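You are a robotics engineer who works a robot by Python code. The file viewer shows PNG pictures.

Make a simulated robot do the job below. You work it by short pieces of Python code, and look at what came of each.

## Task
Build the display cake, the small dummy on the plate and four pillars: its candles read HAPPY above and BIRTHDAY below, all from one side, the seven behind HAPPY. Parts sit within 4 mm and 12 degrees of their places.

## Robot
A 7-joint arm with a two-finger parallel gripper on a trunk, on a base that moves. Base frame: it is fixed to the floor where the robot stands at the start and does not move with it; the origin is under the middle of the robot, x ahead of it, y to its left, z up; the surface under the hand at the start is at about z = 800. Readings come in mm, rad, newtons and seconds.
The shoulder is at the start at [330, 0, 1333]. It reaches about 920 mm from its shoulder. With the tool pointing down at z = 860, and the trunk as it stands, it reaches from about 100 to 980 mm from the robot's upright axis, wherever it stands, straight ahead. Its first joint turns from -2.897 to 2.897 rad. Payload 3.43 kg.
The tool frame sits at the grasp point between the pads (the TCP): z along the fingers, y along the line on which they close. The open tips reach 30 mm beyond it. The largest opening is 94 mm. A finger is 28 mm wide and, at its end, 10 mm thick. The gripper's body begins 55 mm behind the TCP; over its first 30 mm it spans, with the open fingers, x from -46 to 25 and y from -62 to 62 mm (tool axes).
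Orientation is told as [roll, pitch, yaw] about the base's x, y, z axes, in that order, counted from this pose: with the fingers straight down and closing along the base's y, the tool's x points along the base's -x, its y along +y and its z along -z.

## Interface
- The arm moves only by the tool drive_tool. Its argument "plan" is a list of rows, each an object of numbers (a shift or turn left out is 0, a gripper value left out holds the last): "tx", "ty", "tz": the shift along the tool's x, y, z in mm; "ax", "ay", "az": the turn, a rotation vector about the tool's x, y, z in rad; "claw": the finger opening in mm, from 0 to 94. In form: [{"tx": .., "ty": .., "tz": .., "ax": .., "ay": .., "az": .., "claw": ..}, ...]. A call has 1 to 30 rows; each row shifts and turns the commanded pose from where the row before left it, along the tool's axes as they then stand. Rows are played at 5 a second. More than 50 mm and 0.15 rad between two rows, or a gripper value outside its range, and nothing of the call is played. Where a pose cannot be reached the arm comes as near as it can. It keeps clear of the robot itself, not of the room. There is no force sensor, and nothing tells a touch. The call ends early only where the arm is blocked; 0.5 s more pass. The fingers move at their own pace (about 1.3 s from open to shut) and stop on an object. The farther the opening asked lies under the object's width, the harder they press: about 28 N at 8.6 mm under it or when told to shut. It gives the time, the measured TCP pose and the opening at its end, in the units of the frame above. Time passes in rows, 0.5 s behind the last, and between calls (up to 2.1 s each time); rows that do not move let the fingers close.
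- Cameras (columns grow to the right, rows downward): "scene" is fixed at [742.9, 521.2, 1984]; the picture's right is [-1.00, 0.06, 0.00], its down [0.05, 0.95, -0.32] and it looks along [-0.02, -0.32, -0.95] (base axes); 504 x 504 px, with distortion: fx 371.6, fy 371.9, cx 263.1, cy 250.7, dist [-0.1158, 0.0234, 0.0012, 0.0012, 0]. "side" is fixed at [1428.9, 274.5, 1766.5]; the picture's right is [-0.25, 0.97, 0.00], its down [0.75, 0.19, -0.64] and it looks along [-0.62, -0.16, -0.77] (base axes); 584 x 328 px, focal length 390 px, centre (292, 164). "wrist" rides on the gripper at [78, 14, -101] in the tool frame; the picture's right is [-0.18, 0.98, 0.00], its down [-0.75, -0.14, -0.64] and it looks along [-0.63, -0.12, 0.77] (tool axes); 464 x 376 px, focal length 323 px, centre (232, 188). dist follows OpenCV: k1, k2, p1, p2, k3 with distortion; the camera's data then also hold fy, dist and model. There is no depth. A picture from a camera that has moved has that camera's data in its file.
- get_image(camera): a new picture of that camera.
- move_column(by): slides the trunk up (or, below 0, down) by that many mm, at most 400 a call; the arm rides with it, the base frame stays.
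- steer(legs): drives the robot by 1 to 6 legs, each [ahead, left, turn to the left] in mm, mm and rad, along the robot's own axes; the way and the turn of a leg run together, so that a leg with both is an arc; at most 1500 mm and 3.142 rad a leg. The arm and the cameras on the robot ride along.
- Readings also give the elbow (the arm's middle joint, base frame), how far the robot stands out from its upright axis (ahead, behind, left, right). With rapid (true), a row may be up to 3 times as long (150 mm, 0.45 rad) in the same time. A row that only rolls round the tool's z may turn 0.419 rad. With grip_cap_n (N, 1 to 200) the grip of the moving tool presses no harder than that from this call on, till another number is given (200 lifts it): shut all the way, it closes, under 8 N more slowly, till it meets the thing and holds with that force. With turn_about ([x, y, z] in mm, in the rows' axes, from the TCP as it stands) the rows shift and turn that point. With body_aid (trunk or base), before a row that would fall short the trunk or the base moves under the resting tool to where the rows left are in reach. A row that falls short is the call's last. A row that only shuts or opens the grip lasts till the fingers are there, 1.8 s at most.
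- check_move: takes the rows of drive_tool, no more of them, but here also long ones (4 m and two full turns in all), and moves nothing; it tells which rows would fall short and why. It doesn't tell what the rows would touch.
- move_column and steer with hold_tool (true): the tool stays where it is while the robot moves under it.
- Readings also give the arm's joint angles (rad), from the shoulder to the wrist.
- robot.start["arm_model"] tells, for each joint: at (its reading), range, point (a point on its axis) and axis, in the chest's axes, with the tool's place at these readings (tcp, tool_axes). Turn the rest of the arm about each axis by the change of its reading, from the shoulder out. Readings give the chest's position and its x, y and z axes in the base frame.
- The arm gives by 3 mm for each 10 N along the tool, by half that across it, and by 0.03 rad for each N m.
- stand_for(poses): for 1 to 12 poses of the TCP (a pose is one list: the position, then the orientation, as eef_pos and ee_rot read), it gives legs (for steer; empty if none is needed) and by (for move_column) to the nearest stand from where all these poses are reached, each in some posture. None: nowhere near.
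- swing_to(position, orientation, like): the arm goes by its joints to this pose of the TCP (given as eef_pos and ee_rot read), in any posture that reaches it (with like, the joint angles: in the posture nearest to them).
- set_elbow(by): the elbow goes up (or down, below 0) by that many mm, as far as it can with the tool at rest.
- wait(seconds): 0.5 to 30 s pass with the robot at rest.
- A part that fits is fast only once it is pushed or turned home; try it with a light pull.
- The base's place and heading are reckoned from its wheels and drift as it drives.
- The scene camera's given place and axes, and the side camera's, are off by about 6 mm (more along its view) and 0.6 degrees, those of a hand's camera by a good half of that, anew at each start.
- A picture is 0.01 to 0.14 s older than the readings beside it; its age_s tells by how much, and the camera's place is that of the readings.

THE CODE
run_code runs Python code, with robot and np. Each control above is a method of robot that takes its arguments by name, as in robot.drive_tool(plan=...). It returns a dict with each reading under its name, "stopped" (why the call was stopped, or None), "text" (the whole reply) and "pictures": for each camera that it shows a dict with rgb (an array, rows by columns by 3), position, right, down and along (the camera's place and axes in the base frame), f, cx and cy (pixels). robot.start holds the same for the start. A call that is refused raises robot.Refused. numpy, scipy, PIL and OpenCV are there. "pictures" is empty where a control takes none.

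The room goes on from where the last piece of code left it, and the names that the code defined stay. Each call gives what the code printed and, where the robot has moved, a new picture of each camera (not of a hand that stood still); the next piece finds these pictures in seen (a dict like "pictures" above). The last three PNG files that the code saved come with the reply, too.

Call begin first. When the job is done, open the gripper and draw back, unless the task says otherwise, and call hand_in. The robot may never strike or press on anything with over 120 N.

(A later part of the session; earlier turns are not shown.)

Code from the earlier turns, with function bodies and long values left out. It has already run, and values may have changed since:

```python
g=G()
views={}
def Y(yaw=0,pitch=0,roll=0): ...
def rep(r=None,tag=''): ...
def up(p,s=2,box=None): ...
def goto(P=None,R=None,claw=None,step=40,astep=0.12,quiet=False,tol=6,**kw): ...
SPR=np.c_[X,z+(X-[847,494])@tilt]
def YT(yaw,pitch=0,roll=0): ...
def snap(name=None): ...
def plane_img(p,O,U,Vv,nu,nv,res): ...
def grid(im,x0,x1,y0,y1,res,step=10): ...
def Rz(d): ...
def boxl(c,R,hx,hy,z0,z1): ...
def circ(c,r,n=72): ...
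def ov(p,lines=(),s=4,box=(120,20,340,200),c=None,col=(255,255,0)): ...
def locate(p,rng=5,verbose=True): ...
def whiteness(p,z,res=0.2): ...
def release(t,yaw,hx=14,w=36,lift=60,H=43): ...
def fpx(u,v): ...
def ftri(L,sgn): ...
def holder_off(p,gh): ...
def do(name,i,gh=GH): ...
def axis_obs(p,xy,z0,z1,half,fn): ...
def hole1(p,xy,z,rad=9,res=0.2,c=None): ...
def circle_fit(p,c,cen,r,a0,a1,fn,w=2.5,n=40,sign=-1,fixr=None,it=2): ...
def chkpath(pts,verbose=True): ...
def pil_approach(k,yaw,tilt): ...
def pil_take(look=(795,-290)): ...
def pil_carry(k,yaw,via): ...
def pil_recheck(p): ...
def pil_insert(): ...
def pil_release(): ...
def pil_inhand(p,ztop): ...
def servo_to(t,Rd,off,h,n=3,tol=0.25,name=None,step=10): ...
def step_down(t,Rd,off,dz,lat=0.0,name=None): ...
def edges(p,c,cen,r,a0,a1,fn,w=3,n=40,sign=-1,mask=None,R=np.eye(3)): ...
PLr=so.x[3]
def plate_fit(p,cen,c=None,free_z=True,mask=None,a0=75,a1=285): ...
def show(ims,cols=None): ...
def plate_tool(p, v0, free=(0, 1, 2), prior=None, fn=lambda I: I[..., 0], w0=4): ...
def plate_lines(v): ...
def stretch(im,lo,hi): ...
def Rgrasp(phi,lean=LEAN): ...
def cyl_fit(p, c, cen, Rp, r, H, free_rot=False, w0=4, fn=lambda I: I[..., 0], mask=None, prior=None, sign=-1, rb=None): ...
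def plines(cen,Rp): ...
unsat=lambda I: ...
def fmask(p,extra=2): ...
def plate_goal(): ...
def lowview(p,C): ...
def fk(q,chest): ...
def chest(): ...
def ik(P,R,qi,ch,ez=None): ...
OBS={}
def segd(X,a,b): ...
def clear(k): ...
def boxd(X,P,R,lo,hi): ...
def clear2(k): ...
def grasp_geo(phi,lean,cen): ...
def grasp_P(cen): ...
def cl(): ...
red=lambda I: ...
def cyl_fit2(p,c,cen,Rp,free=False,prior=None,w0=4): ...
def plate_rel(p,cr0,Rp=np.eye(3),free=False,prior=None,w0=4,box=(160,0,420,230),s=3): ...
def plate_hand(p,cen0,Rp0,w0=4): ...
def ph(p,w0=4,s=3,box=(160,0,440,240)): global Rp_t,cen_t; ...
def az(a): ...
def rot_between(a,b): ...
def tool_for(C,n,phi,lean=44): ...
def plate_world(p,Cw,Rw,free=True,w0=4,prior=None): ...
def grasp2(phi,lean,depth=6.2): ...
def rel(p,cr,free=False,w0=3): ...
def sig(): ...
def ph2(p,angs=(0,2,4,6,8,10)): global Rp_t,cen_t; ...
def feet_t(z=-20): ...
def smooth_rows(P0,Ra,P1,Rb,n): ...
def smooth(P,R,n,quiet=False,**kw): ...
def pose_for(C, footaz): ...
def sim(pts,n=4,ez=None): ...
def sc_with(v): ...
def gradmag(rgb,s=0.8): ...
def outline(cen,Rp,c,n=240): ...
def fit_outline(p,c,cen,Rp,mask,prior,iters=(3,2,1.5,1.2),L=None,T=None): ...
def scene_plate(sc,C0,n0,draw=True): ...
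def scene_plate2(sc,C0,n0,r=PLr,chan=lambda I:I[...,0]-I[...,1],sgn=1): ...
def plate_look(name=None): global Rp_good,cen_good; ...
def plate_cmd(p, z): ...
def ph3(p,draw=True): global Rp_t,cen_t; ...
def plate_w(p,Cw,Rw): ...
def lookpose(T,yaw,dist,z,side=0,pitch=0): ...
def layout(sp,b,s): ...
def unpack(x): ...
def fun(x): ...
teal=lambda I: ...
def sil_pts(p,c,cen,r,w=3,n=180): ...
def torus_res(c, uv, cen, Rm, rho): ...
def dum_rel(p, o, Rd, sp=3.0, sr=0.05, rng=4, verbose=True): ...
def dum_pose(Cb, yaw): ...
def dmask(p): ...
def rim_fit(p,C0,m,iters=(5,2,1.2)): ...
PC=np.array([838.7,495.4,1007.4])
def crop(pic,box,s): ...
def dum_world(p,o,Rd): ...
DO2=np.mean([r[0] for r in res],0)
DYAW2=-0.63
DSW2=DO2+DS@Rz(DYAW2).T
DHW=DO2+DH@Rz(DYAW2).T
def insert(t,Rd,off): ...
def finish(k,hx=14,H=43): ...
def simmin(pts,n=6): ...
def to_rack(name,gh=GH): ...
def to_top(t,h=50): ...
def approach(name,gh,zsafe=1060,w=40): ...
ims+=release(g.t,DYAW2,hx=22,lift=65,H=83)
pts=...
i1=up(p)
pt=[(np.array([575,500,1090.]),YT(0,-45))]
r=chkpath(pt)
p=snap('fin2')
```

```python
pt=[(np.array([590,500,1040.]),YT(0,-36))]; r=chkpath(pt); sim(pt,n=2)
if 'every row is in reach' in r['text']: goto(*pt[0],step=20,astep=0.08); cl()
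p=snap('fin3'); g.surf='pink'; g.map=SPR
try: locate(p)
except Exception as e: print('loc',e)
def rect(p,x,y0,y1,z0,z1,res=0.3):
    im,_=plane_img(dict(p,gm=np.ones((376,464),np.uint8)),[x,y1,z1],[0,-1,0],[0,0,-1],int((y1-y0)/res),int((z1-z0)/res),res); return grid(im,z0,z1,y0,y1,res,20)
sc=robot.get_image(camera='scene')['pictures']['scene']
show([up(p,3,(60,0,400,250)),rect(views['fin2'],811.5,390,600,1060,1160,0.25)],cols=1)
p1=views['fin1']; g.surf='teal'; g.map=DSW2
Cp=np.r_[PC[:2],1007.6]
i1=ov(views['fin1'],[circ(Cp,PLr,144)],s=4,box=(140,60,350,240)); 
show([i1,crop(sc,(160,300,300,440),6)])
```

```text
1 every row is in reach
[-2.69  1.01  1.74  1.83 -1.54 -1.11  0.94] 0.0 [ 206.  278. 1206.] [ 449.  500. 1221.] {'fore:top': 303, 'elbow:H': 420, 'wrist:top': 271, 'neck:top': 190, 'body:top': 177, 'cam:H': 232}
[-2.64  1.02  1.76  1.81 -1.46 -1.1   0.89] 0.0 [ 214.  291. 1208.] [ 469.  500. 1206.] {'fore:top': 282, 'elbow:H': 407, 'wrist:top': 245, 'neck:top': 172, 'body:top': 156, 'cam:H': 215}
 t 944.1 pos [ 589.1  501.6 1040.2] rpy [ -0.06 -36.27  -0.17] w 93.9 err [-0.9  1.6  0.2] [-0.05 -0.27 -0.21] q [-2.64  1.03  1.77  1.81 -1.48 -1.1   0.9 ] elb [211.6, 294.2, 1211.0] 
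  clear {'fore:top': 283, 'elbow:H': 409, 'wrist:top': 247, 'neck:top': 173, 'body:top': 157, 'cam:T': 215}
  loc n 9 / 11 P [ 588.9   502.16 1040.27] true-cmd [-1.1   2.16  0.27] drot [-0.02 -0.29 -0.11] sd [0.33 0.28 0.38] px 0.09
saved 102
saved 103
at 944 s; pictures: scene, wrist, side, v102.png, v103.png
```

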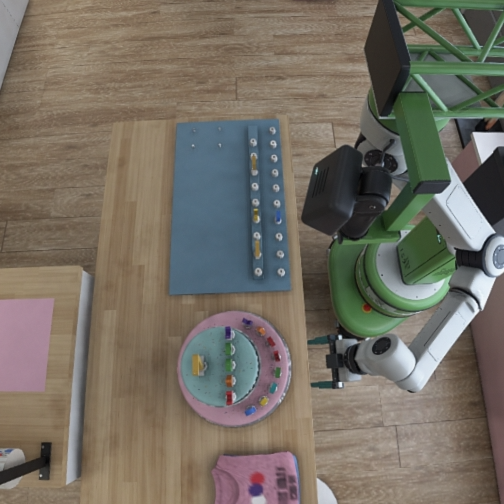

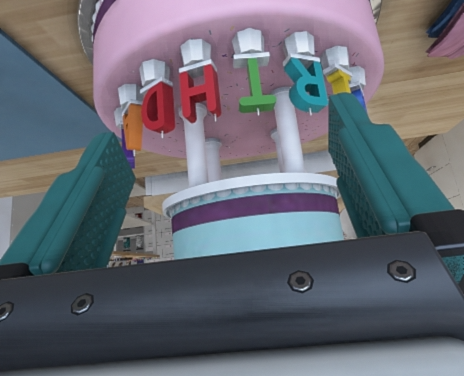

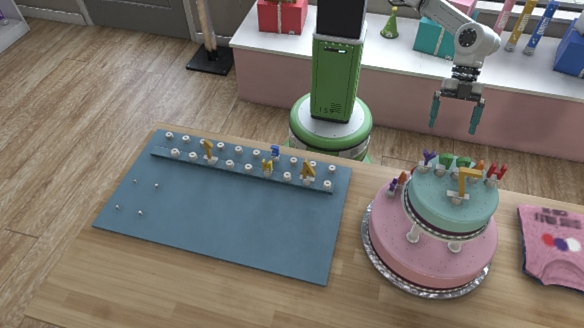

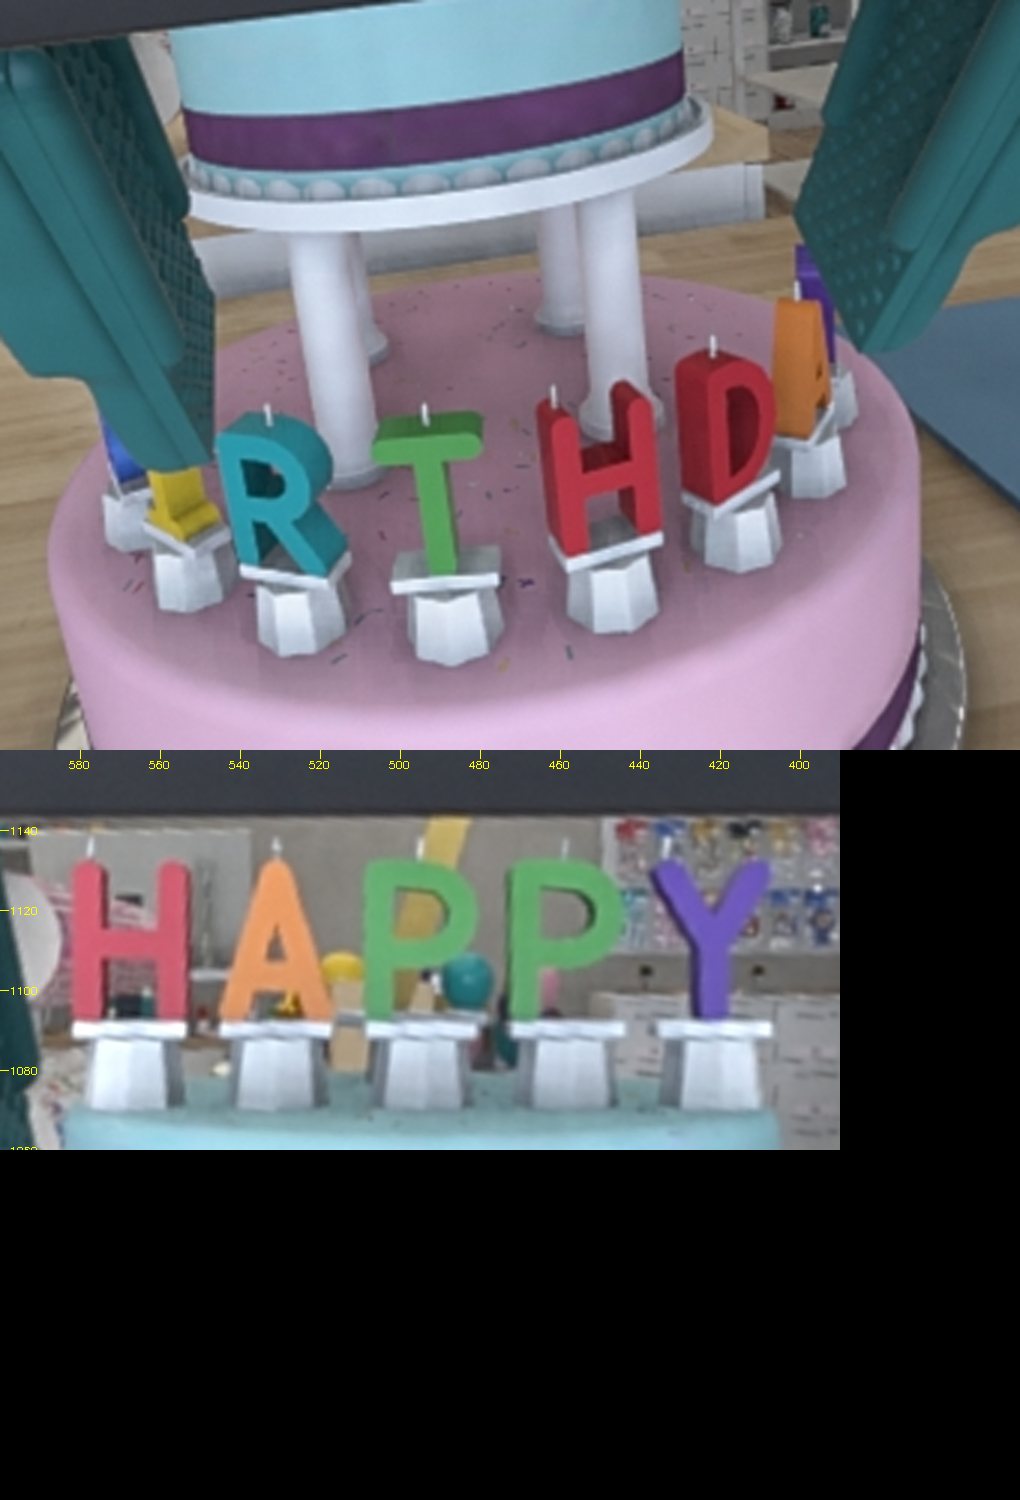

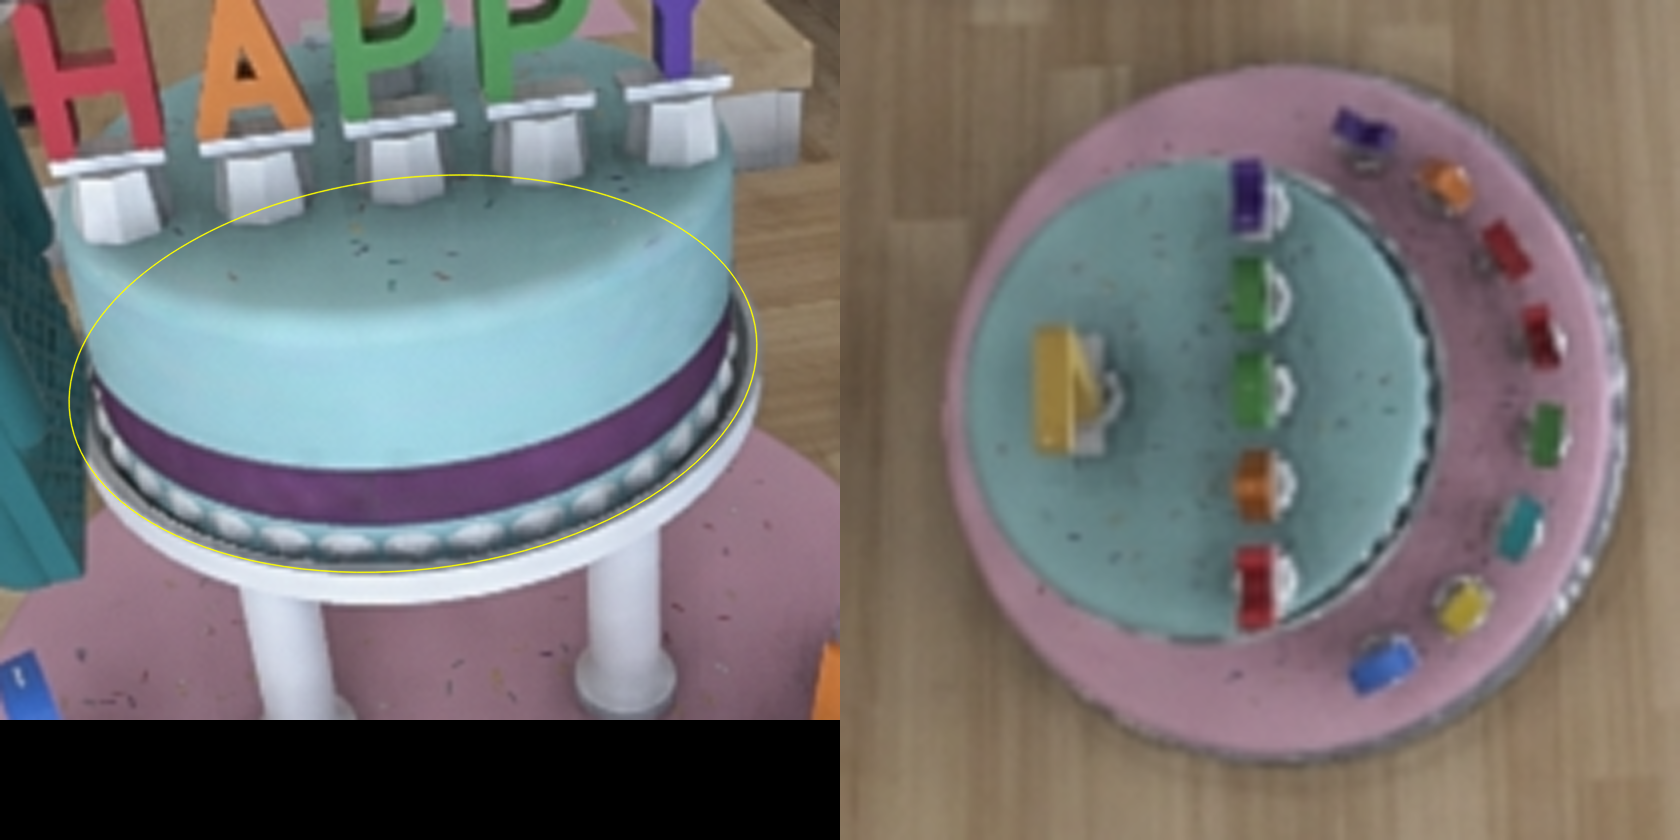

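```python
goto([600,500,1110.],YT(0,-28),quiet=True); goto([620,500,1195.],YT(0,-17)); cl()
p=snap('fin4'); g.surf='teal'; g.map=DSW2; p['gm']=fmask(p)
out=[]
for nm in ('fin1','fin4'):
    q=views[nm]; q['gm']=fmask(q); c=q['c']
    # dummy: its ribbon's upper edge is a clean circle; plate: its lower outer edge
    a=np.radians(np.arange(120,241,1.5)); T=np.c_[-np.sin(a),np.cos(a),0*a]
    L=np.c_[PLr*np.cos(a),PLr*np.sin(a),0*a-10]
    Cp=np.r_[PC[:2],1007.6]; c2,R2,e,n,_=fit_outline(q,c,Cp,np.eye(3),q['gm'],lambda c_,R_:np.r_[(c_[2]-1007.6)*10,R_[:2,2]*1000],iters=(3,1.5,1),L=L,T=T)
    cen=np.r_[839.3,495.,1071.3-6.66]; E=sil_pts(q,c,cen+[0,0,2],93.8,3)
    try:
        o,Rd=dum_world(q,DO2+[0.7,0.3,0],Rz(DYAW2))
    except Exception as ex: print('dum',ex)
    print(nm,'plate',c2,round(e,2),n)
sc=robot.get_image(camera='scene')['pictures']['scene']; sd_=robot.get_image(camera='side')['pictures']['side']
show([up(p),crop(sd_,(130,100,520,300),3)])
```

```text
t 946.0 pos [ 618.1  501.1 1195.5] rpy [  0.34 -17.07  -0.11] w 93.9 err [-1.9  1.1  0.5] [ 0.33 -0.07 -0.01] q [-2.33  1.42  1.51  1.96 -1.56 -1.4   0.38] elb [245.0, 403.2, 1354.2] 
  clear {'fore:top': 314, 'elbow:top': 428, 'wrist:top': 298, 'neck:top': 219, 'body:top': 204, 'cam:top': 268}
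  dummy origin [ 811.47  495.05 1088.47] centre [ 839.41  494.77 1071.26] yaw -0.81 tilt [ 0.   -0.04]
fin1 plate [ 838.06  494.06 1007.6 ] 0.05 81
  dummy origin [ 810.9   495.17 1088.  ] centre [ 838.84  494.66 1070.79] yaw -1.18 tilt [0.02 0.1 ]
fin4 plate [ 837.09  494.35 1007.6 ] 0.05 81
saved 104
at 946 s; pictures: scene, wrist, side
```

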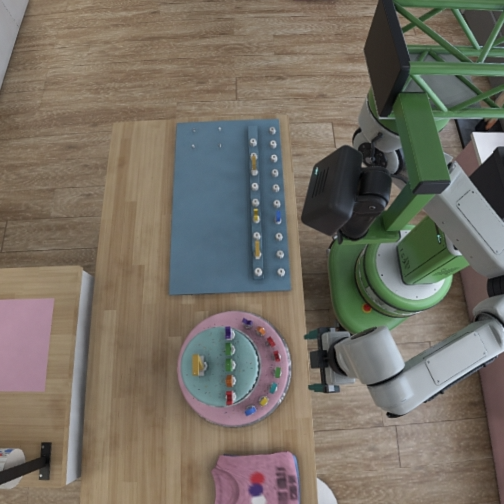

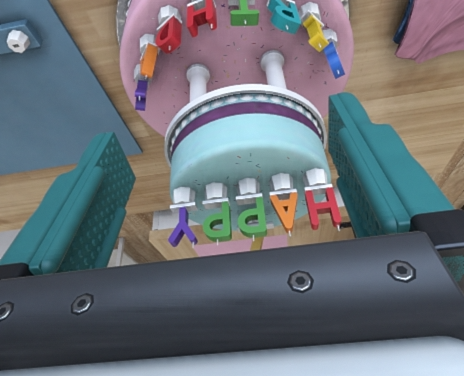

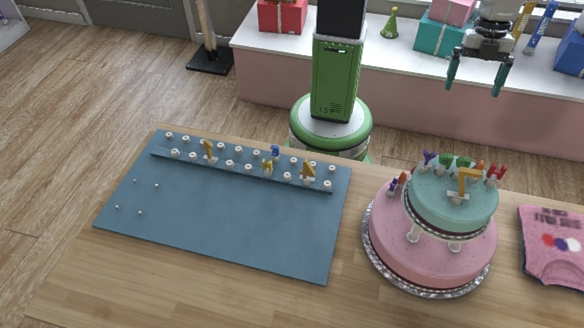

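Request:
hand_in()

```text
Handed in.
```

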